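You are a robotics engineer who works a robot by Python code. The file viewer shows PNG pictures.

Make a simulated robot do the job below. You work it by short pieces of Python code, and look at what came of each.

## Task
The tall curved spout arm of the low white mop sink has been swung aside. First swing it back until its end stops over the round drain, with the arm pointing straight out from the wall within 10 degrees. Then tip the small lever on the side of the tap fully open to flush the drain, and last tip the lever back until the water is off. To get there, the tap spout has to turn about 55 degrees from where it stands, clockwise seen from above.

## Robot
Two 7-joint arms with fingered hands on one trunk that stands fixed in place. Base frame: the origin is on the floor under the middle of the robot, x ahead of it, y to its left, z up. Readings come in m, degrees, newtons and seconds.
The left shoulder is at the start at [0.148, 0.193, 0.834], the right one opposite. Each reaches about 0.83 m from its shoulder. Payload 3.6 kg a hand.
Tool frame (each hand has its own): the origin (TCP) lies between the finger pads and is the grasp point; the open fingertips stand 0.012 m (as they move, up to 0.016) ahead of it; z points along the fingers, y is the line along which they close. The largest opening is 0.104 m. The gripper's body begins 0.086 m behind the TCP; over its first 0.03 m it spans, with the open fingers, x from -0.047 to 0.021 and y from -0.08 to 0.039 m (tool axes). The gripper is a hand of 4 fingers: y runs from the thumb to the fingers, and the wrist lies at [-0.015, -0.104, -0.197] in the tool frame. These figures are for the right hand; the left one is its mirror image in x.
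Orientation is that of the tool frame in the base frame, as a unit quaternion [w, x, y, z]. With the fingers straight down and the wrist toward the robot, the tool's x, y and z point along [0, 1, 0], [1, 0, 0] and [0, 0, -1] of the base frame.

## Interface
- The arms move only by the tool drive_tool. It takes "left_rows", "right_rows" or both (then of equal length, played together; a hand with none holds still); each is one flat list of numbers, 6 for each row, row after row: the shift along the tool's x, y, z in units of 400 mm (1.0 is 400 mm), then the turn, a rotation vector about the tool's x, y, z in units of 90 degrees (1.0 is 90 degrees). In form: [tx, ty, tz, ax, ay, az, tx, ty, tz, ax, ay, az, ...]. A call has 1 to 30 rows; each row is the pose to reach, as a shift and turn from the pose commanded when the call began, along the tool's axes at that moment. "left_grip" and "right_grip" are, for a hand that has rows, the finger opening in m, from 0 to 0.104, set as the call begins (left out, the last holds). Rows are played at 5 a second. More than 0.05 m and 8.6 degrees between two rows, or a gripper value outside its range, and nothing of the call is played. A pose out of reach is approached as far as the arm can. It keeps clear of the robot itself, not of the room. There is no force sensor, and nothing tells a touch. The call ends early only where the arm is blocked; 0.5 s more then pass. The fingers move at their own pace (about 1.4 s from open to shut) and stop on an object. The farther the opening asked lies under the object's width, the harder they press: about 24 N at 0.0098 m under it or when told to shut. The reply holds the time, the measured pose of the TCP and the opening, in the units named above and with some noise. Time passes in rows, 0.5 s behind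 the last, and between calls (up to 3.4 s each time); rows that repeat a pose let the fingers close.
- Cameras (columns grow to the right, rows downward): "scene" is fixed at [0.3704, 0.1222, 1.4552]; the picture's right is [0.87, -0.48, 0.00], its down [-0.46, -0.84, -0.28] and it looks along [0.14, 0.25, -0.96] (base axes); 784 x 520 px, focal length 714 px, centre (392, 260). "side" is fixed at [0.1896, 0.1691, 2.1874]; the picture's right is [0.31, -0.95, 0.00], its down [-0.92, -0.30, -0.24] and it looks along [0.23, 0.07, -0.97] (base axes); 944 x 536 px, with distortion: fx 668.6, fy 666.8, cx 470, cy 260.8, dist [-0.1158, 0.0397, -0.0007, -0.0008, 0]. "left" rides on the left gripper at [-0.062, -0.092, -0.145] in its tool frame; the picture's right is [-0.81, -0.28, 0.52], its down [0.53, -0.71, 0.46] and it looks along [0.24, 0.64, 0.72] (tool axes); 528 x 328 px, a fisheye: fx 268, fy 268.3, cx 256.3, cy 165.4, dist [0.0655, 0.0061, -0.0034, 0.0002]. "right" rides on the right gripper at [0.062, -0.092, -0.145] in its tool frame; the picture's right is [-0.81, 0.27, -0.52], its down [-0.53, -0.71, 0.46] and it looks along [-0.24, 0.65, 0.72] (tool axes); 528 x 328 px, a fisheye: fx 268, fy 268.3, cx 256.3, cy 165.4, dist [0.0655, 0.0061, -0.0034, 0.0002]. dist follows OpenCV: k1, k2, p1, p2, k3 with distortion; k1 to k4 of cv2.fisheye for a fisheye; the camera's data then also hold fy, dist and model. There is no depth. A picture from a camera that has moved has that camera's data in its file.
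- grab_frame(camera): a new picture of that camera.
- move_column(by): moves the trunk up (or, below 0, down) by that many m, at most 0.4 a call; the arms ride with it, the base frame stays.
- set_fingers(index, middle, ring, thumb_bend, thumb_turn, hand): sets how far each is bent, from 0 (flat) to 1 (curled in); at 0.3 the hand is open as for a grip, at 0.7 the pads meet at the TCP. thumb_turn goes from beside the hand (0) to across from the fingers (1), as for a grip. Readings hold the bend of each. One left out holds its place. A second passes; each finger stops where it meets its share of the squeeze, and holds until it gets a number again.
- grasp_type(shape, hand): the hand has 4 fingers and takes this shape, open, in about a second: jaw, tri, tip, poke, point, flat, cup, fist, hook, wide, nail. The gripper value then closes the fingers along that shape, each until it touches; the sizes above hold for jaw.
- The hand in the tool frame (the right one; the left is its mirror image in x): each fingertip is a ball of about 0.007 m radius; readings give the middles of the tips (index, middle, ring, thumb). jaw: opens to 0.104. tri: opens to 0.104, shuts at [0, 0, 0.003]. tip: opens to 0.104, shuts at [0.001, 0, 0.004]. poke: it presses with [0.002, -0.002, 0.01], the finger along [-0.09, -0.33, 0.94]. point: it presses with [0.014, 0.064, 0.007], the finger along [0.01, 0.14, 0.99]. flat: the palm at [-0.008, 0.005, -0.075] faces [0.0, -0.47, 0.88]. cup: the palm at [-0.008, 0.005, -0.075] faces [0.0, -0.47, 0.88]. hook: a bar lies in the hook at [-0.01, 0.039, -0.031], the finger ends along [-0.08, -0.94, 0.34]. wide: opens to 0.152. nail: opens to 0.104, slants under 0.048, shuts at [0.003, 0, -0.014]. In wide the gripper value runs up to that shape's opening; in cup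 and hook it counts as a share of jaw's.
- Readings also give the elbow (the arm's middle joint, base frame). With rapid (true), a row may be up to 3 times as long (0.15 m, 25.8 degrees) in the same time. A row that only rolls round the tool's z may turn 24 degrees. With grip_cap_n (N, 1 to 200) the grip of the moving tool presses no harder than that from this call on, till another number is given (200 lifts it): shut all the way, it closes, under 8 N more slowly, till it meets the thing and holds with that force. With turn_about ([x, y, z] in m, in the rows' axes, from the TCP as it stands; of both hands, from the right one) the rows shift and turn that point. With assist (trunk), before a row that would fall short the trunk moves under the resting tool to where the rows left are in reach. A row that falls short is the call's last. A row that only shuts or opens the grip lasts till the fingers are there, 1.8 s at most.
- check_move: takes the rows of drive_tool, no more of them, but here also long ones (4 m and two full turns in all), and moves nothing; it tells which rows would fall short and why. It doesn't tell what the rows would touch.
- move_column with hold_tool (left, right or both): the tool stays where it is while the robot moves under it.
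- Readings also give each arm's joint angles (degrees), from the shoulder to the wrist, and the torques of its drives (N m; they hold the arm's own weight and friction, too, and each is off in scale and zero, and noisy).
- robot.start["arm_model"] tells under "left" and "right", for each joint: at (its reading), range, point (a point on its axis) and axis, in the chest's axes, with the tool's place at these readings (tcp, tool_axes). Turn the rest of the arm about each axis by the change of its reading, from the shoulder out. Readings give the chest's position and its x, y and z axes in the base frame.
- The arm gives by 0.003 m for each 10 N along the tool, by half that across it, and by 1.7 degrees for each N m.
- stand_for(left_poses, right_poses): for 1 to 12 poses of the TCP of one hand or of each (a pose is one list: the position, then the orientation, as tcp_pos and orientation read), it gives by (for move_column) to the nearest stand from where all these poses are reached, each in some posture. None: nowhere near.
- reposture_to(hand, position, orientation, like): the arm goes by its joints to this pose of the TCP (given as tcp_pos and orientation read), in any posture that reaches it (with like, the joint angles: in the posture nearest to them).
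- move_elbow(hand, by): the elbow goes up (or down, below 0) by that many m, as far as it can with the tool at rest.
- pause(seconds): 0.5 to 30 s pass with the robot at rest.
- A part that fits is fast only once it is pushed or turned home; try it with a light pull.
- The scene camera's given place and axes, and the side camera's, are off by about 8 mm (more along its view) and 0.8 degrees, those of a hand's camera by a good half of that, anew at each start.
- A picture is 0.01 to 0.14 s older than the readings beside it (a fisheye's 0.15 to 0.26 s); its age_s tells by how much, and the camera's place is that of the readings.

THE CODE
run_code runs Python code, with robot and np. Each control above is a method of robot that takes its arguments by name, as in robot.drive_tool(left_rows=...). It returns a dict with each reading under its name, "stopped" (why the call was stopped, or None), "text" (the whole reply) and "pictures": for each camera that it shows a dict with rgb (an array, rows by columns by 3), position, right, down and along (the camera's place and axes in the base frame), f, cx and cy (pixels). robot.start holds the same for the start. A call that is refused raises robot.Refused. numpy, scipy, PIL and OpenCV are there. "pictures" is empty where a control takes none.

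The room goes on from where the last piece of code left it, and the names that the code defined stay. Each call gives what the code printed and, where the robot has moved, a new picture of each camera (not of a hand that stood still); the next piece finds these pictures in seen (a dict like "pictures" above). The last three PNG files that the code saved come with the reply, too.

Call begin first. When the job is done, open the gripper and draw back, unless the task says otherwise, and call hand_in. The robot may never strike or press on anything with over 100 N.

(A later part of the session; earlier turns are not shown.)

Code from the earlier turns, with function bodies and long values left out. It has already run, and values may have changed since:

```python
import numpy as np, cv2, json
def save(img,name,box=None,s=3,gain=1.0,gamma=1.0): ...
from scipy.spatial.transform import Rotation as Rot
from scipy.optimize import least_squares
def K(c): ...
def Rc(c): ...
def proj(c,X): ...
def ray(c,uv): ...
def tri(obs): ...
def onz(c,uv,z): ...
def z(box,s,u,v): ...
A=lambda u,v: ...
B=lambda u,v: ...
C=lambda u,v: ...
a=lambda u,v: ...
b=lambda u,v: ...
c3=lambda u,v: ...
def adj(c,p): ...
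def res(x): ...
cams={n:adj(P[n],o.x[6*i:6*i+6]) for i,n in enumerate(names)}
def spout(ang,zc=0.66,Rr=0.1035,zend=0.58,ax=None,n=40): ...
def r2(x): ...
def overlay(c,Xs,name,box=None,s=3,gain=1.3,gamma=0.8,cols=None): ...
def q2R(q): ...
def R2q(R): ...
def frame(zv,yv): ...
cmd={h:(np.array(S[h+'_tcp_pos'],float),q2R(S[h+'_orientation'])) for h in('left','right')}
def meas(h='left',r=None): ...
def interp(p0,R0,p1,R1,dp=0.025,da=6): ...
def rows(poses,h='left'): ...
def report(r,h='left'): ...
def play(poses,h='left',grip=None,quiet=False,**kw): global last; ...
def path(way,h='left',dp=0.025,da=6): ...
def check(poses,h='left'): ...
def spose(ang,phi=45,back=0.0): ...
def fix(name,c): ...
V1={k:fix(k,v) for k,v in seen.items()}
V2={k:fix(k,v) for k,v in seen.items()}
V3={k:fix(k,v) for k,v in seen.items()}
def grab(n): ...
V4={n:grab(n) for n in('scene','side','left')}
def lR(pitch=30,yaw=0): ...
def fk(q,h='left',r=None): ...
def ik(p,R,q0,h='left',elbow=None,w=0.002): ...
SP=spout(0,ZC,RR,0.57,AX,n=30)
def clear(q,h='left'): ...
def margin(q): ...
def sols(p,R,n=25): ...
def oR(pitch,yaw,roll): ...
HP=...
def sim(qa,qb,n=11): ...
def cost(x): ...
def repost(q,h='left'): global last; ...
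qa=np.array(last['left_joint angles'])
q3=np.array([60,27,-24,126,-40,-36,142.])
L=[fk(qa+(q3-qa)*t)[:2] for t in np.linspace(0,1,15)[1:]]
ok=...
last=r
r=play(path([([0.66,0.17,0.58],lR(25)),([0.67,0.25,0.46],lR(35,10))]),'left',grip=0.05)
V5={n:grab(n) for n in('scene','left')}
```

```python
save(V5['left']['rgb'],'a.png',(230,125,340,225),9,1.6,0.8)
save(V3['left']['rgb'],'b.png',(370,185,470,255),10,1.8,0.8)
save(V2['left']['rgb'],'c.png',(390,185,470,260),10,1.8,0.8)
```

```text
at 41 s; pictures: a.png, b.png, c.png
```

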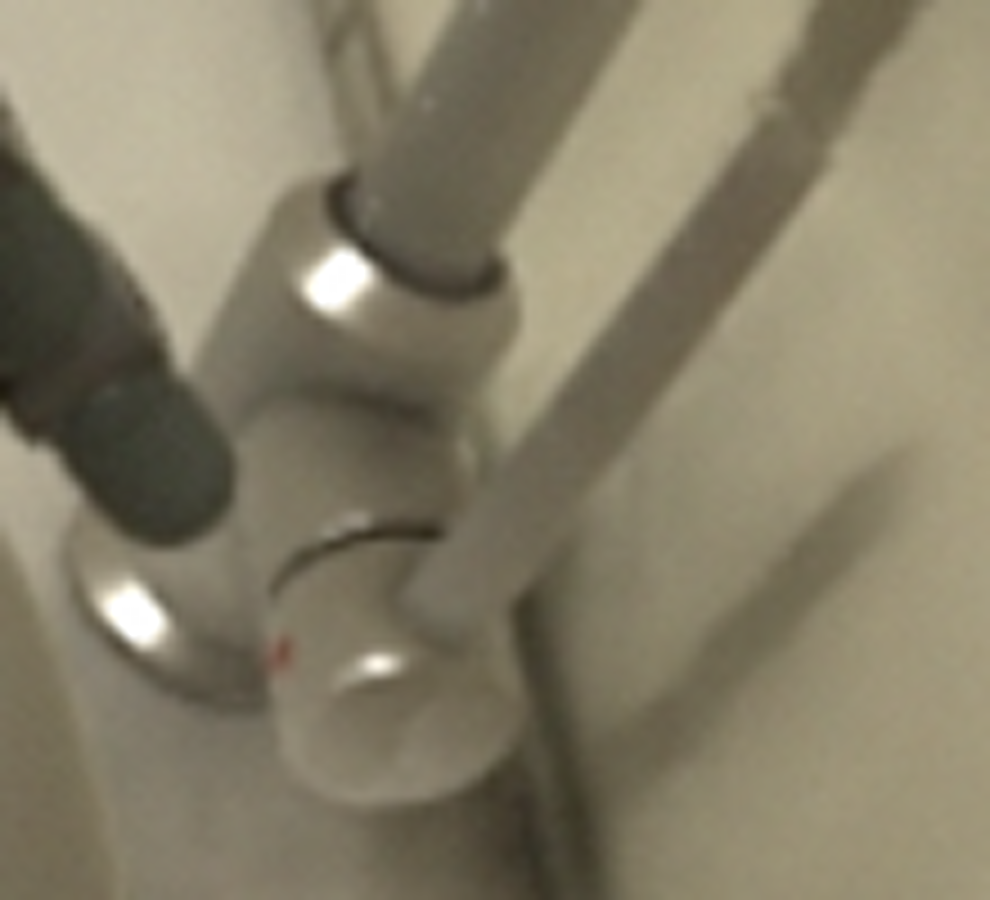

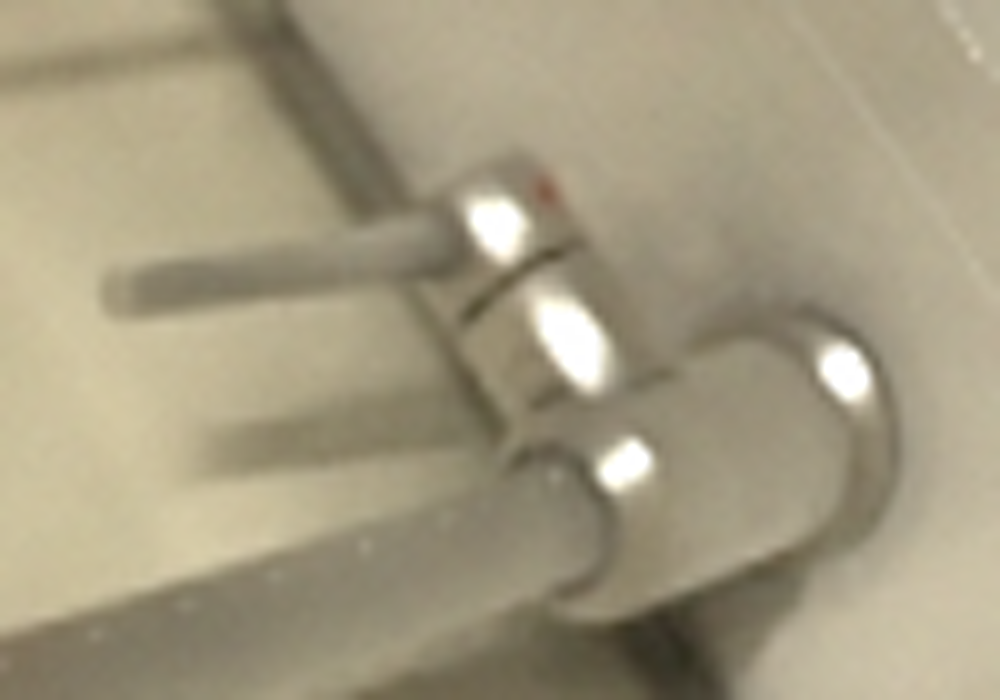

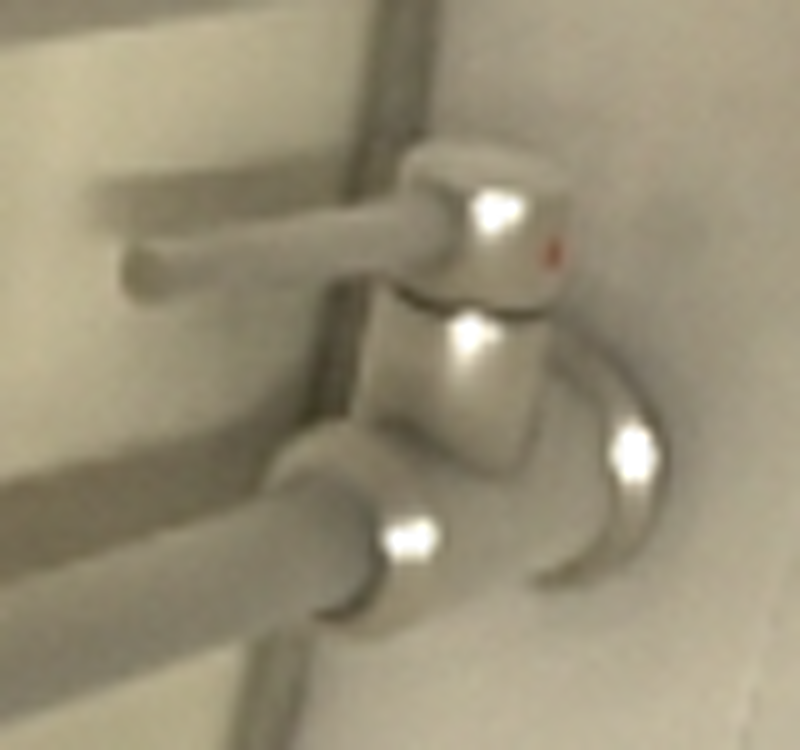

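```python
E=lambda u,v:z((230,125),9,u,v);F=lambda u,v:z((370,185),10,u,v);G=lambda u,v:z((390,185),10,u,v);H1=lambda u,v:z((385,160),10,u,v);D4=lambda u,v:z((200,60),4,u,v)
views=dict(v0=cams['left'],v1=V1['left'],v2=V2['left'],v3=V3['left'],v4=V4['left'],v5=V5['left'])
ob={'tip':dict(v0=C(382,455),v1=H1(137,215),v2=G(145,270),v3=F(120,295),v4=D4(738,659),v5=E(797,128)),
'root':dict(v1=H1(395,215),v2=G(425,228),v3=F(435,243),v5=E(450,598)),
'dot':dict(v1=H1(493,238),v2=G(552,254),v3=F(545,191),v4=D4(886,617),v5=E(281,655)),
'neck':dict(v1=H1(312,478),v2=G(325,540),v3=F(550,520),v5=E(422,225)),
'rimBL':dict(v0=c3(803,660),v1=D4(980,944)),
'rimBR':dict(v0=c3(1168,432),v1=D4(1124,224),v4=D4(850,323)),
'deckBR':dict(v0=c3(1118,337),v1=D4(930,157),v4=D4(722,441)),
'deckBL':dict(v0=c3(750,573),v1=D4(818,877),v5=c3(778,328)),
'rimFL':dict(v0=c3(915,962),v5=c3(143,202))}
def mount(c,p): return adj(c,np.r_[Rc(c).T@p[:3],Rc(c).T@p[3:]])
X0=np.array([tri([(views[k],uv) for k,uv in o_.items()])[0] for o_ in ob.values()]);print(X0)
def res(x):
    X=x[6:].reshape(-1,3);r=list(x[:3]/0.003)+list(np.degrees(x[3:6])/0.4)
    vv={k:mount(c,x[:6]) for k,c in views.items()}
    for j,o_ in enumerate(ob.values()):
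        for k,uv in o_.items(): r+=list((proj(vv[k],X[j])[0]-uv)/0.7)
    return np.array(r)
o=least_squares(res,np.r_[np.zeros(6),X0.ravel()],loss='soft_l1');MNT=o.x[:6];print(MNT[:3],np.degrees(MNT[3:]))
for n,X in zip(ob,o.x[6:].reshape(-1,3)): print(n,X,[np.round(proj(mount(views[k],MNT),X)[0]-uv,1).tolist() for k,uv in ob[n].items()])
c=mount(V5['left'],MNT);p,R=meas();print(proj(c,p+np.array(last['left_fingertips'])@R.T),c3(742,528),c3(825,752))
```

```text
[[0.7406 0.3284 0.4787]
 [0.7386 0.3326 0.3963]
 [0.7225 0.3354 0.3773]
 [0.7402 0.3915 0.4092]
 [0.6584 0.617  0.3138]
 [0.6514 0.1801 0.3304]
 [0.7862 0.1496 0.3227]
 [0.7829 0.635  0.3268]
 [0.332  0.6143 0.319 ]]
[-0.0006  0.0023 -0.0093] [-0.1959 -0.0108 -0.0248]
tip [0.7421 0.3325 0.4743] [[0.0, -0.5], [1.1, 1.2], [-0.3, 0.4], [-0.5, 0.2], [-1.2, -0.1], [-0.3, 0.5]]
root [0.7416 0.3378 0.386 ] [[-0.4, -0.2], [1.0, -0.2], [-0.0, 0.3], [0.0, -0.2]]
dot [0.7253 0.3403 0.3668] [[0.1, -0.5], [0.7, -0.4], [0.2, 0.2], [-0.1, 0.3], [0.2, -0.4]]
neck [0.7422 0.3984 0.4007] [[-0.2, -0.2], [-0.0, 0.1], [0.5, -0.2], [0.2, -0.1]]
rimBL [0.6477 0.6174 0.3203] [[-0.0, -0.0], [0.0, -0.0]]
rimBR [0.6512 0.1809 0.3221] [[-0.9, 0.4], [0.9, -0.3], [-0.9, 0.3]]
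deckBR [0.7903 0.149  0.3118] [[0.1, 0.1], [-0.1, 0.0], [0.0, 0.0]]
deckBL [0.7838 0.6441 0.3183] [[0.0, 0.3], [0.1, -0.2], [0.2, -0.1]]
rimFL [0.3229 0.6181 0.3146] [[-0.3, -0.2], [-0.2, 0.1]]
[[245.9206 173.2383]
 [204.322  188.1682]
 [173.3761 200.2202]
 [270.1647 245.5216]] (247.0, 175.66666666666666) (274.6666666666667, 250.33333333333334)
at 41 s; pictures: none, as the robot has not moved
```

```python
HUB=np.array([0.743,0.339,0.367])
RL=lR(35,0)
g0=np.array([0.743,0.3335,0.456])
r=play(path([(g0-0.05*RL[:,2]+[0,-0.01,0],RL),(g0-0.025*RL[:,2],RL)],dp=0.02),'left',grip=0.04)
def gl(): return mount(grab('left'),MNT)
def rod(th=0,ph=0,n=10):
    Rm=Rot.from_euler('y',-th,degrees=True).as_matrix()@Rot.from_euler('x',ph,degrees=True).as_matrix()
    return np.array([HUB+Rm@(np.array([0,-0.0065,0.107])*t) for t in np.linspace(0,1,n)])
def tips():
    p,R=meas();return p+np.array(last['left_fingertips'])@R.T
c=gl();overlay(c,[rod(),tips(),[meas()[0]]],'a.png',(180,120,360,300),5,1.7)
overlay(grab('scene'),[rod(),tips(),[meas()[0]]],'b.png',(450,160,590,300),6,1.5)
```

```text
t 42.4 stopped None pos [0.7218 0.3328 0.4689] err mm [-0.7 -0.7 -1.4] deg [-0.  -0.   0.3] w 0.0408
  joints [66.5, 23.9, -20.9, 89.5, -27.6, -70.3, 134.8] elbow [0.2771, 0.3094, 0.5468] tq [9.44, 2.01, 5.41, 7.55, -1.09, 0.23, -0.02]
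at 42 s; pictures: scene, left, side, a.png, b.png
```

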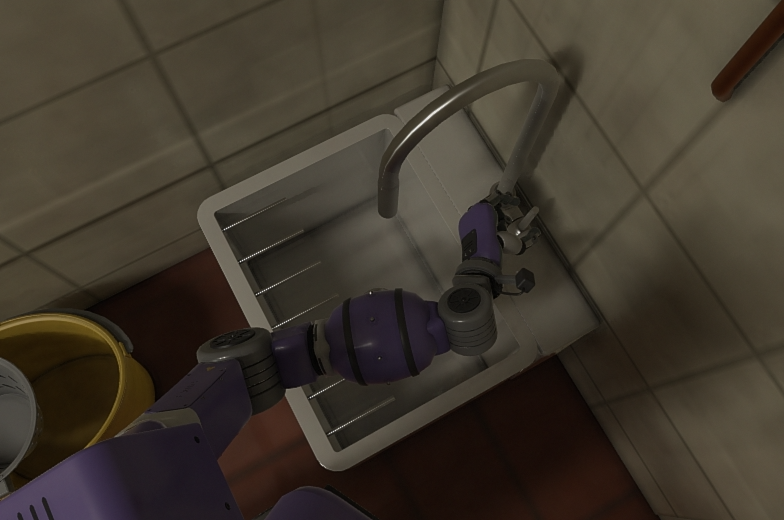

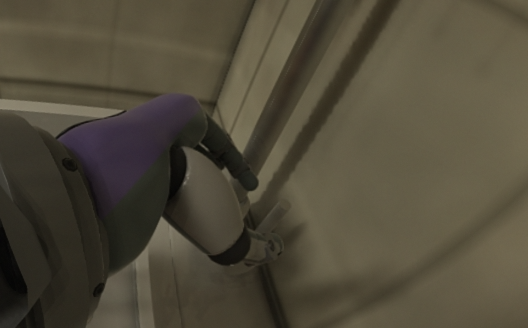

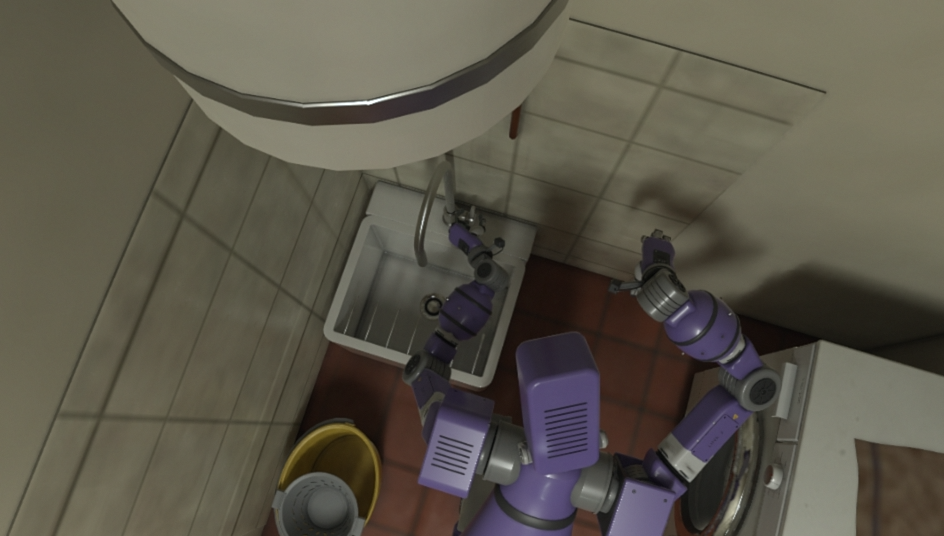

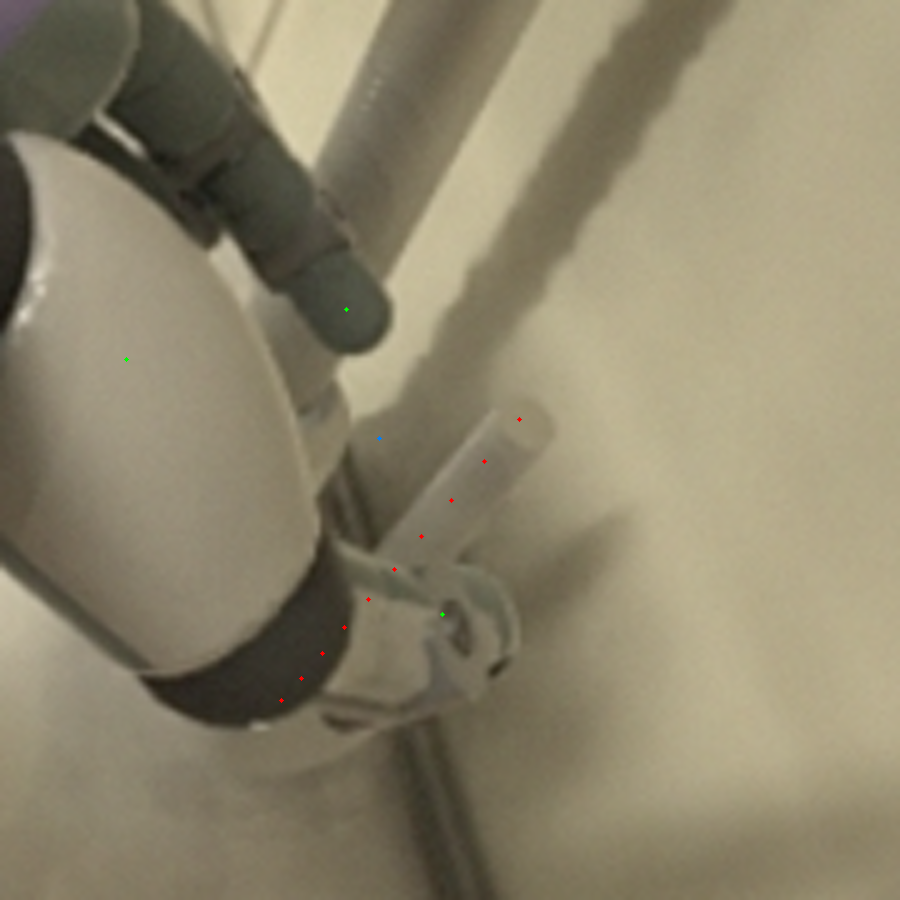

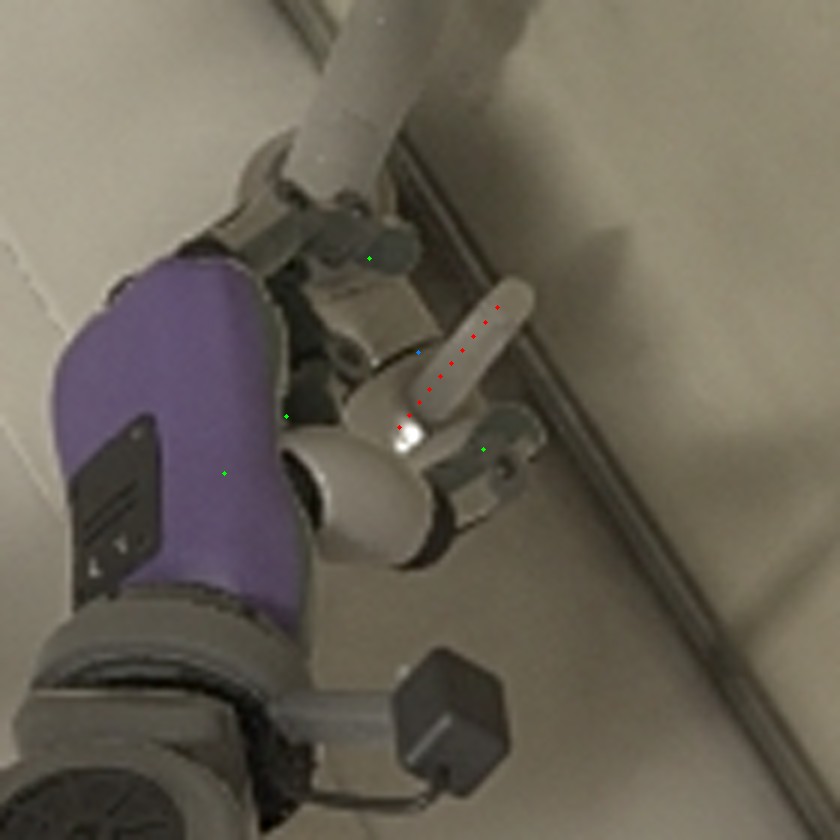

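```python
r=play(path([(g0+[0.0,0,0.001],RL)],dp=0.008),'left',grip=0.03)
r=play([cmd['left']]*8,'left',grip=0.0,grip_cap_n=6)
print(r['left_fingertips'],r['left_bend'])
def look(th=0,ph=0):
    c=gl();overlay(c,[rod(th,ph),tips()[[0,3]]],'a.png',(180,120,360,300),5,1.7)
    overlay(grab('scene'),[rod(th,ph),tips()[[0,3]]],'b.png',(350,150,590,350),4.5,1.5)
look()
```

```text
t 43.6 stopped None pos [0.7436 0.3331 0.4551] err mm [ 0.6 -0.4 -1.9] deg [-0.  -0.   0.3] w 0.029
  joints [69.8, 21.6, -21.6, 81.5, -29.3, -66.4, 136.4] elbow [0.2922, 0.2966, 0.5496] tq [10.68, 1.9, 5.06, 7.25, -1.13, 0.24, -0.03]
t 46.7 stopped None pos [0.7439 0.3336 0.4555] err mm [ 0.9  0.1 -1.5] deg [-0.  -0.   0.3] w 0.0054
  joints [69.9, 21.6, -21.6, 81.5, -29.3, -66.3, 136.4] elbow [0.2932, 0.2953, 0.5524] tq [10.34, 1.62, 4.51, 6.98, -0.85, 0.24, -0.06]
[[-0.0002, 0.0109, 0.004], [0.0076, -0.0031, -0.0573], [0.025, -0.0037, -0.0637], [-0.0001, -0.0083, 0.0026]] [0.66, 0.99, 1.0, 0.69, 1.0]
at 47 s; pictures: scene, left, side, a.png, b.png
```

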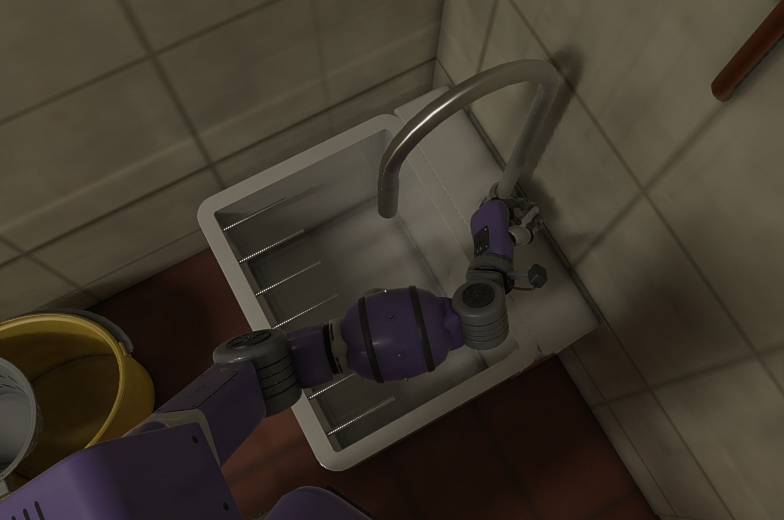

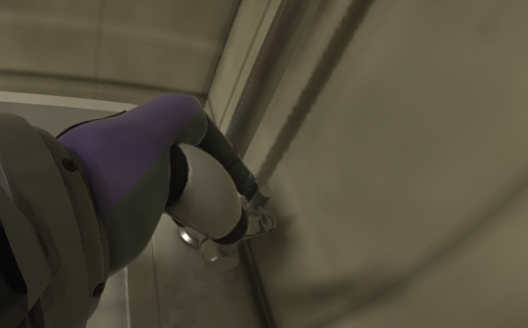

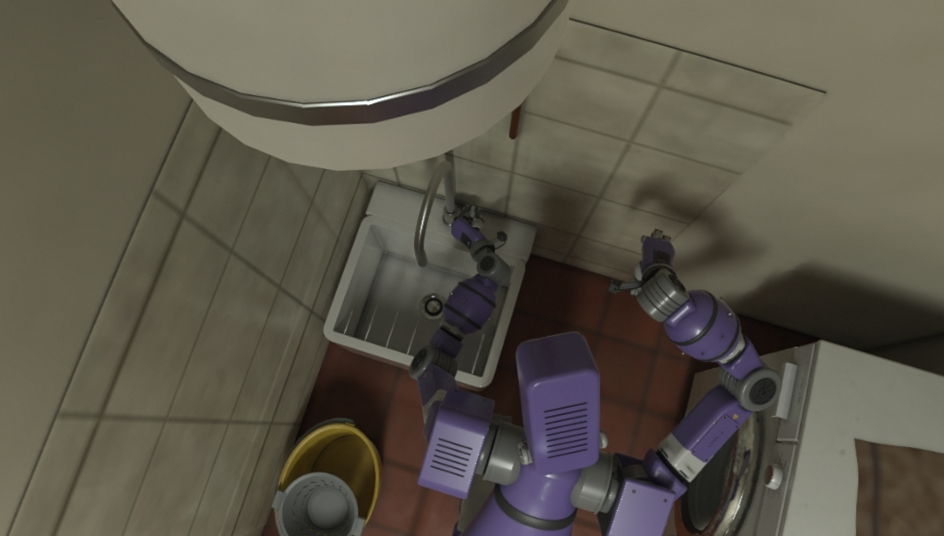

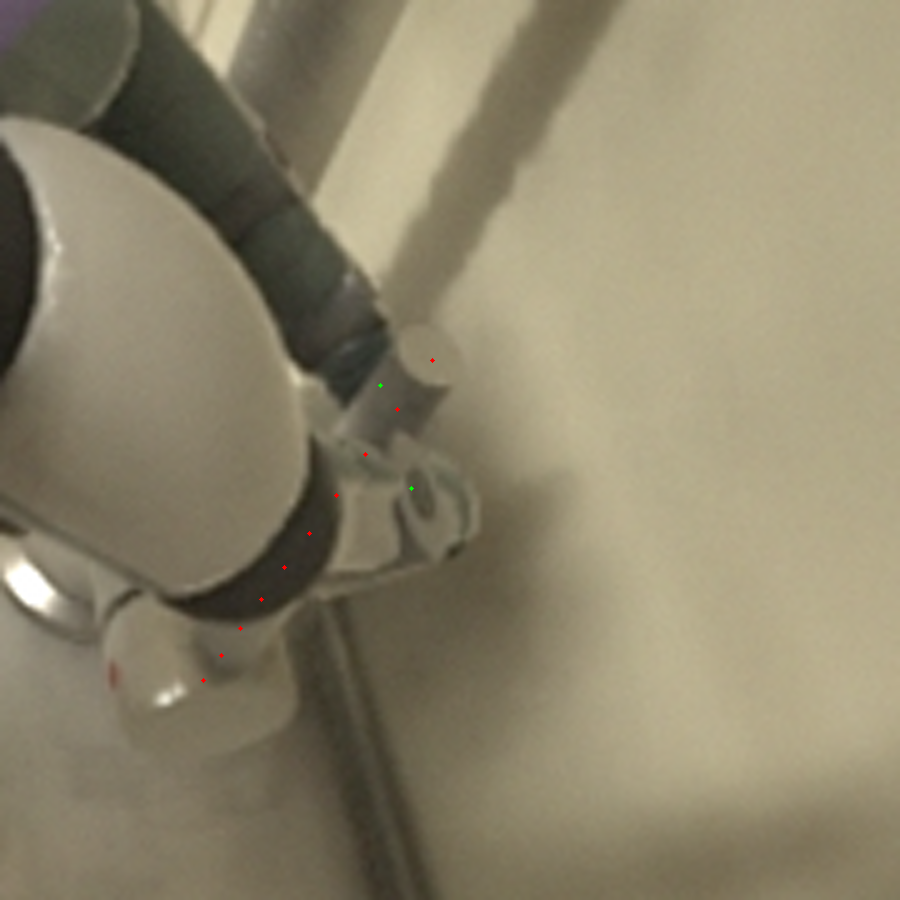

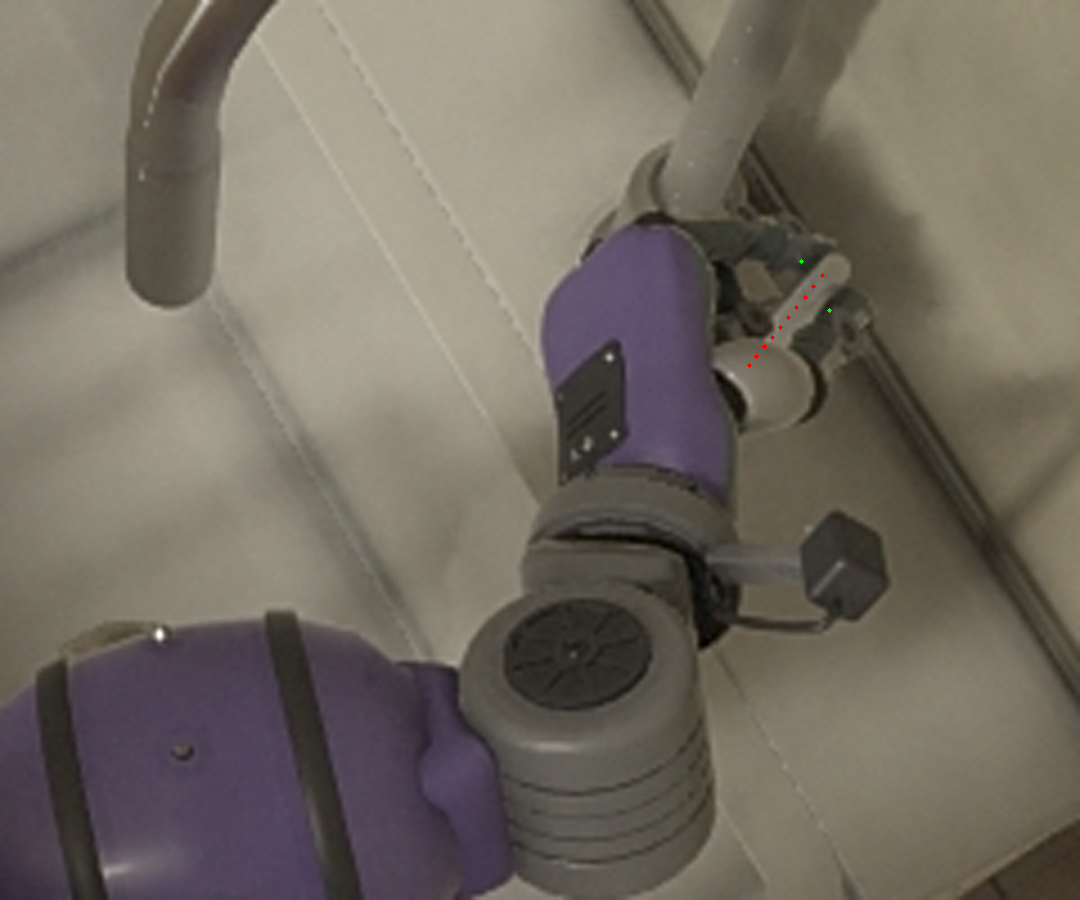

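```python
G0=cmd['left'][0].copy()+[0,0.0005,0]
def lp(th=0,ph=0,kth=0.0):
    Rm=Rot.from_euler('y',-th,degrees=True).as_matrix()@Rot.from_euler('x',ph,degrees=True).as_matrix()
    Rh=Rot.from_euler('y',-th*kth,degrees=True).as_matrix()@Rot.from_euler('x',ph,degrees=True).as_matrix()
    return HUB+Rm@(G0-HUB),Rh@RL
r=play([lp(t,0,1) for t in(1,2,3,4,5,6)],'left');print(r['left_fingertips'],r['left_bend'])
look(6,0)
```

```text
t 48.4 stopped None pos [0.7353 0.3341 0.4545] err mm [ 1.7  0.1 -2. ] deg [ 0.2 -0.1 -0.3] w 0.0063
  joints [66.2, 22.7, -21.9, 83.4, -34.4, -62.3, 144.0] elbow [0.2742, 0.3045, 0.5458] tq [8.52, 2.27, 4.93, 8.36, -0.94, -0.09, -0.11]
[[-0.0002, 0.0109, 0.004], [0.0084, -0.002, -0.0581], [0.025, -0.0052, -0.0654], [-0.0015, -0.0085, 0.003]] [0.66, 1.0, 1.0, 0.68, 1.0]
at 49 s; pictures: scene, left, side, a.png, b.png
```

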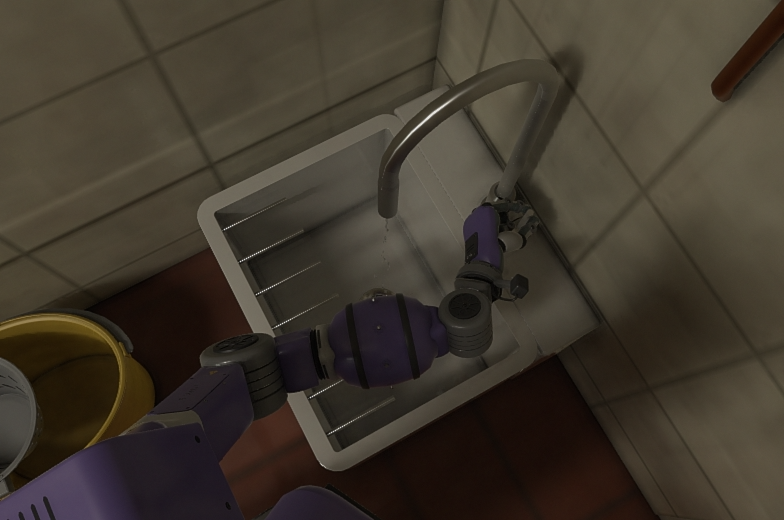

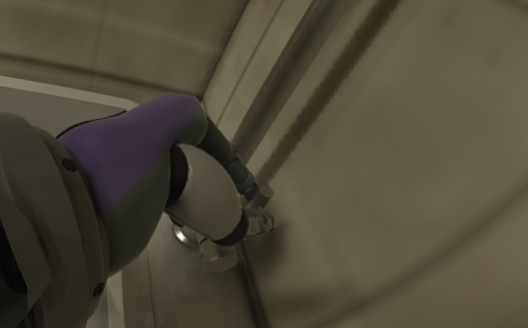

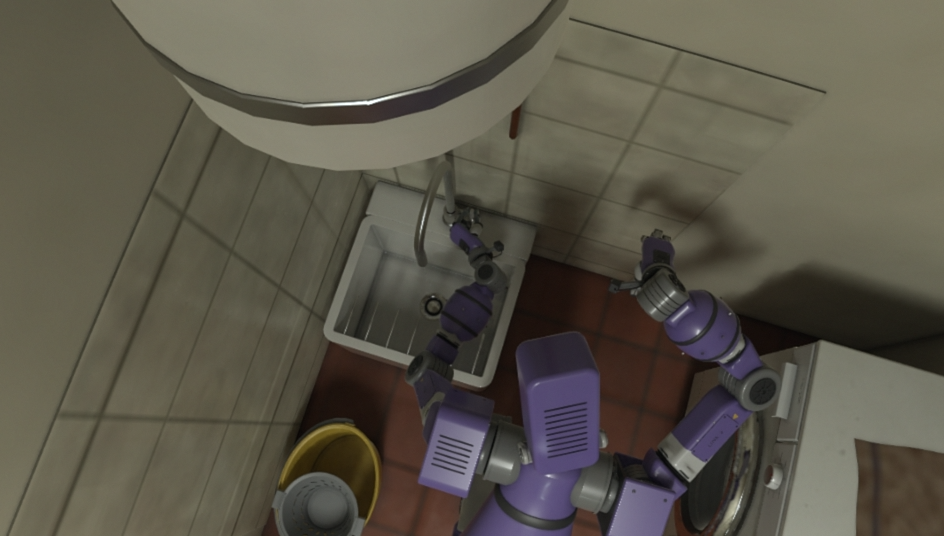

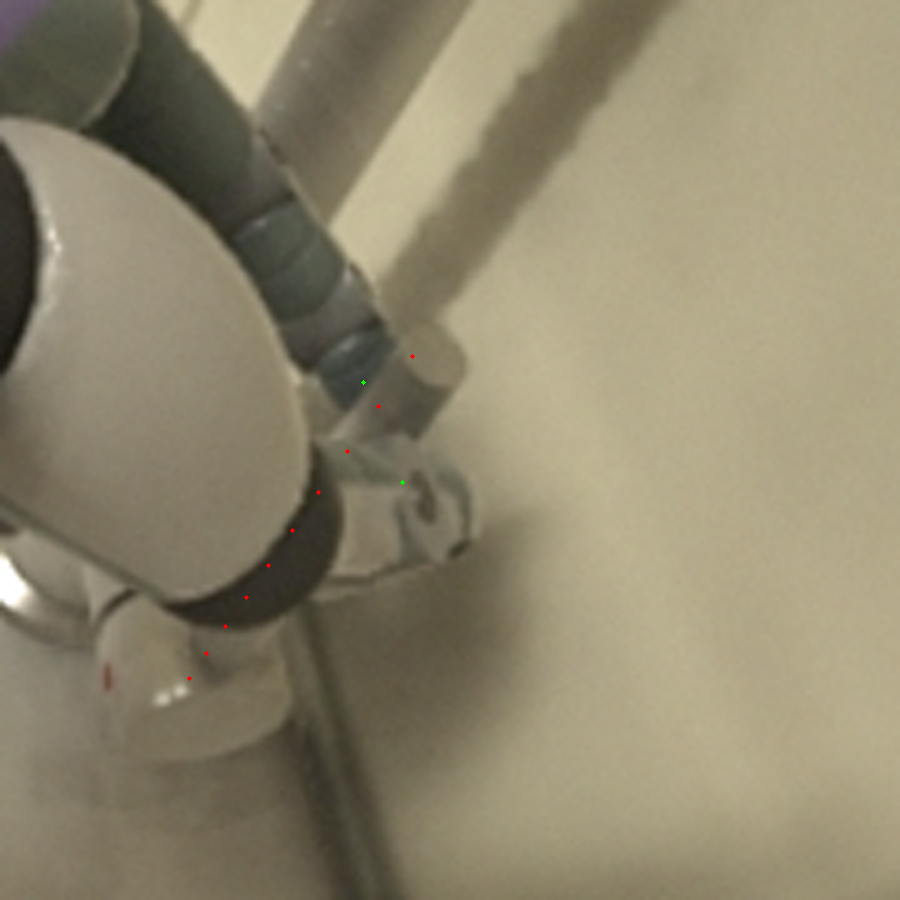

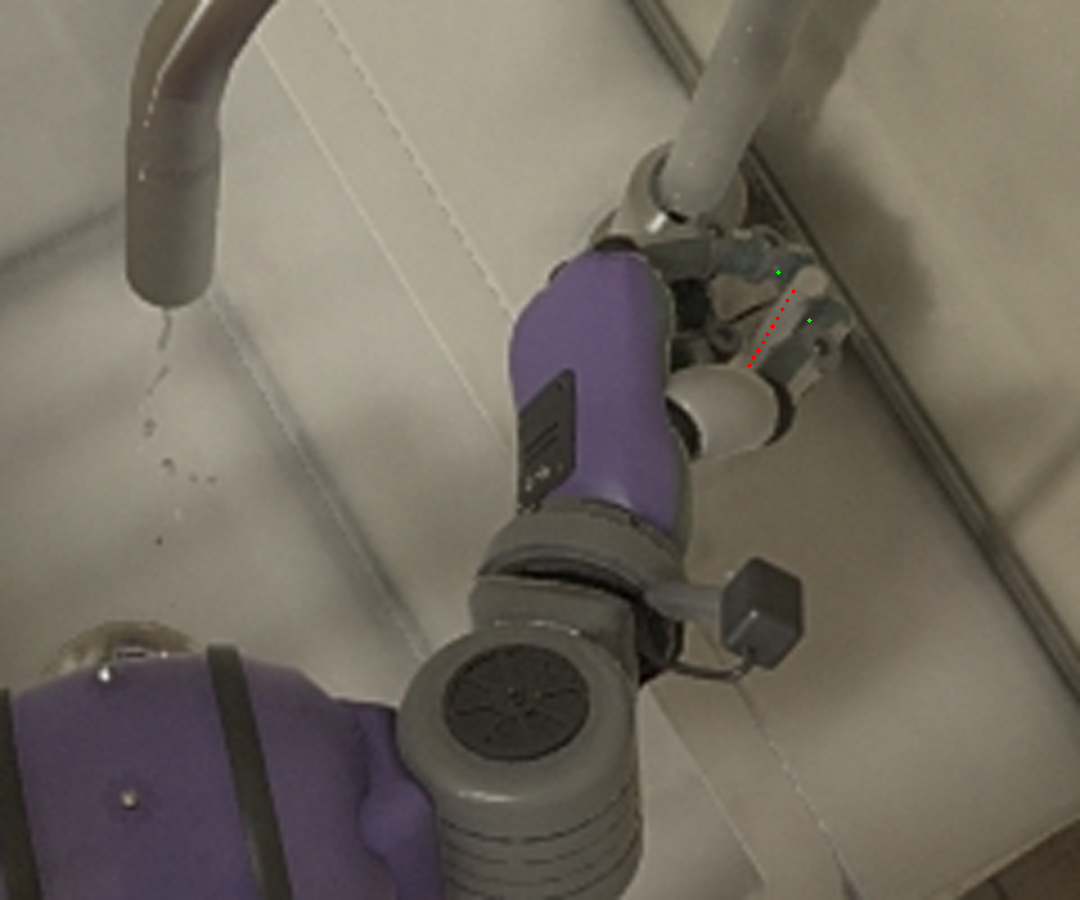

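```python
def lp2(th):
    Rm=Rot.from_euler('y',-th,degrees=True).as_matrix()
    return HUB+Rm@(G0-HUB),lR(35-min(th,6)-max(0,th-6)*0.12,0)
r=play([lp2(6)]*2+[lp2(t) for t in np.arange(8,23,2)],'left',grip=0.0,grip_cap_n=10);print(r['left_fingertips'],r['left_bend'])
look(22,0)
```

```text
t 55.6 stopped None pos [0.7124 0.3327 0.4517] err mm [ 3.1 -1.3  1.3] deg [ 0.3 -0.   0. ] w 0.0053
  joints [61.3, 23.4, -20.9, 87.9, -37.3, -62.3, 146.9] elbow [0.253, 0.3065, 0.5364] tq [7.23, 2.24, 5.59, 7.31, -1.19, -0.4, -0.04]
[[-0.0022, 0.01, 0.0045], [0.0081, -0.0015, -0.0596], [0.025, -0.0052, -0.0654], [-0.0015, -0.0085, 0.003]] [0.67, 1.0, 1.0, 0.68, 1.0]
at 56 s; pictures: scene, left, side, a.png, b.png
```

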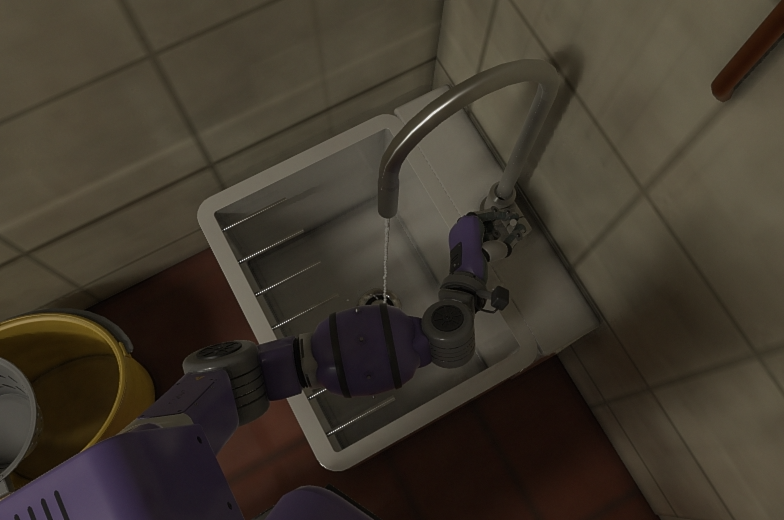

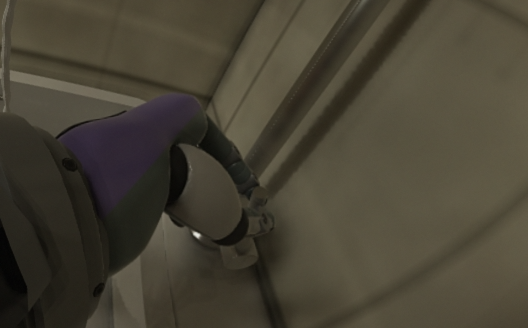

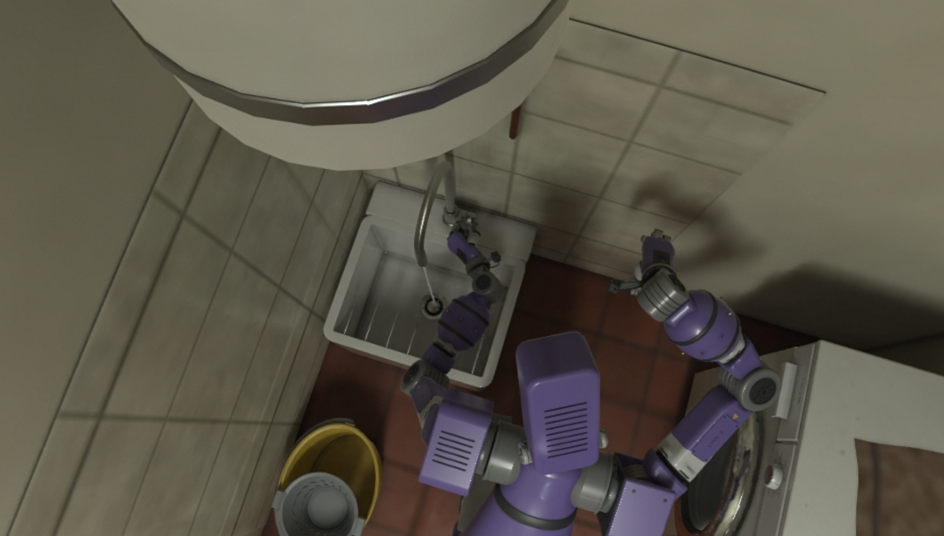

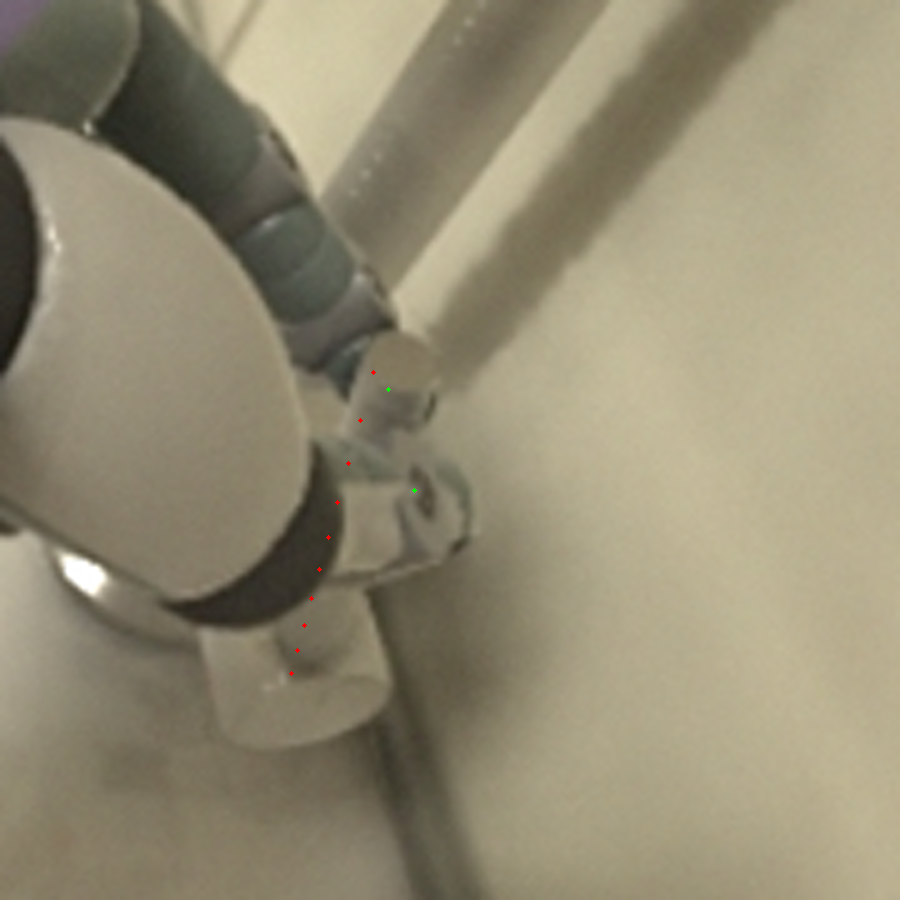

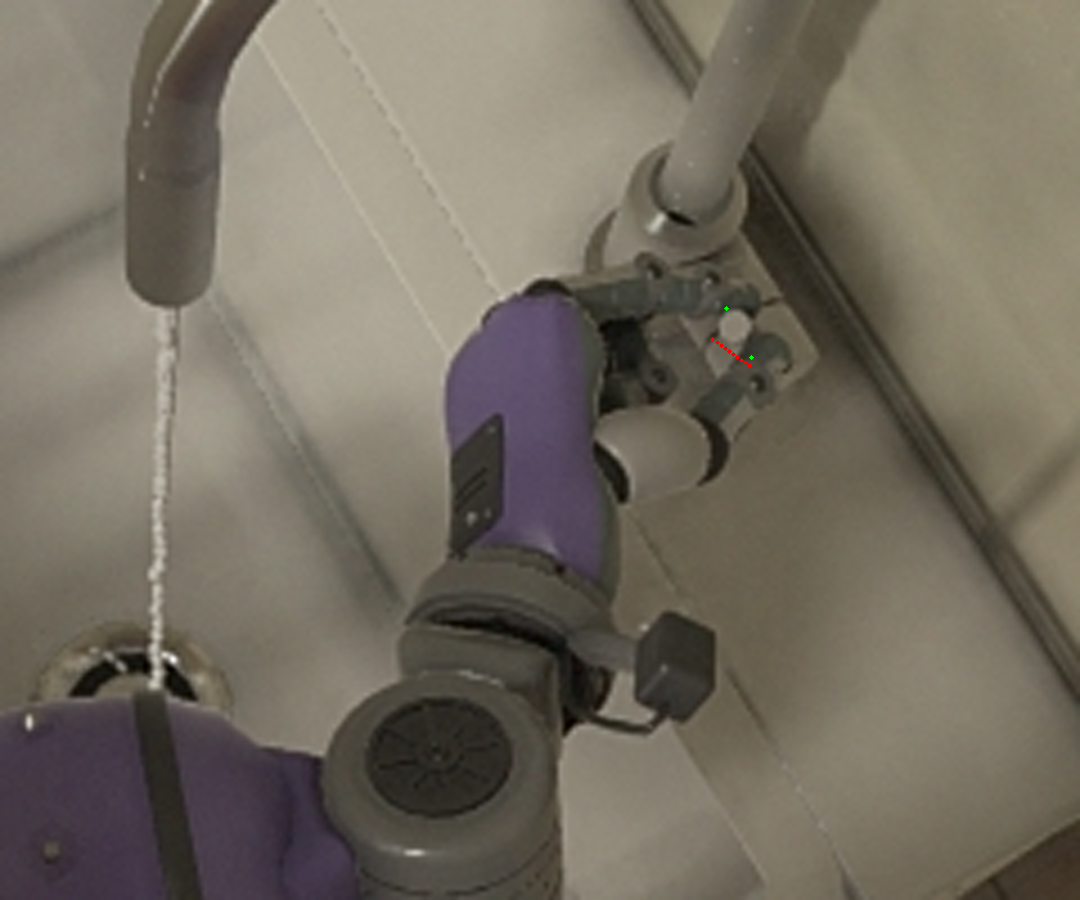

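```python
def state():
    p,R=meas();d=p-HUB;t=tips()[[0,3]].mean(0)-HUB
    print('  tcp angle',np.degrees(np.arctan2(-d[0],d[2])).round(1),'r',np.hypot(d[0],d[2]).round(4),'tips angle',np.degrees(np.arctan2(-t[0],t[2])).round(1),last['left_fingertips'][0],last['left_fingertips'][3])
state()
r=play([lp2(t) for t in(24,26,28)],'left');state()
r=play([lp2(t) for t in(30,32,34)],'left');state()
look(32,0)
```

```text
tcp angle 19.9 r 0.0901 tips angle 17.3 [-0.0022, 0.01, 0.0045] [-0.0015, -0.0085, 0.003]
t 56.4 stopped None pos [0.7026 0.3334 0.4466] err mm [ 1.9 -0.6  0.1] deg [-0.2  0.  -0.3] w 0.0056
  joints [59.2, 23.7, -20.5, 89.1, -38.3, -61.5, 148.4] elbow [0.2405, 0.3075, 0.5338] tq [5.61, 2.79, 5.25, 6.13, -0.81, -0.64, -0.1]
  tcp angle 26.9 r 0.0893 tips angle 24.4 [-0.0022, 0.01, 0.0045] [-0.0021, -0.0093, 0.0027]
t 57.4 stopped None pos [0.6954 0.3339 0.4434] err mm [ 2.7 -0.1  1.8] deg [ 0.2 -0.2  0.1] w 0.0056
  joints [57.8, 24.2, -21.2, 89.8, -40.1, -61.8, 150.8] elbow [0.2329, 0.3093, 0.5324] tq [5.59, 1.92, 4.64, 6.43, -0.85, -0.48, -0.09]
  tcp angle 31.9 r 0.09 tips angle 29.5 [-0.0022, 0.01, 0.0045] [-0.0021, -0.0093, 0.0027]
at 58 s; pictures: scene, left, side, a.png, b.png
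```

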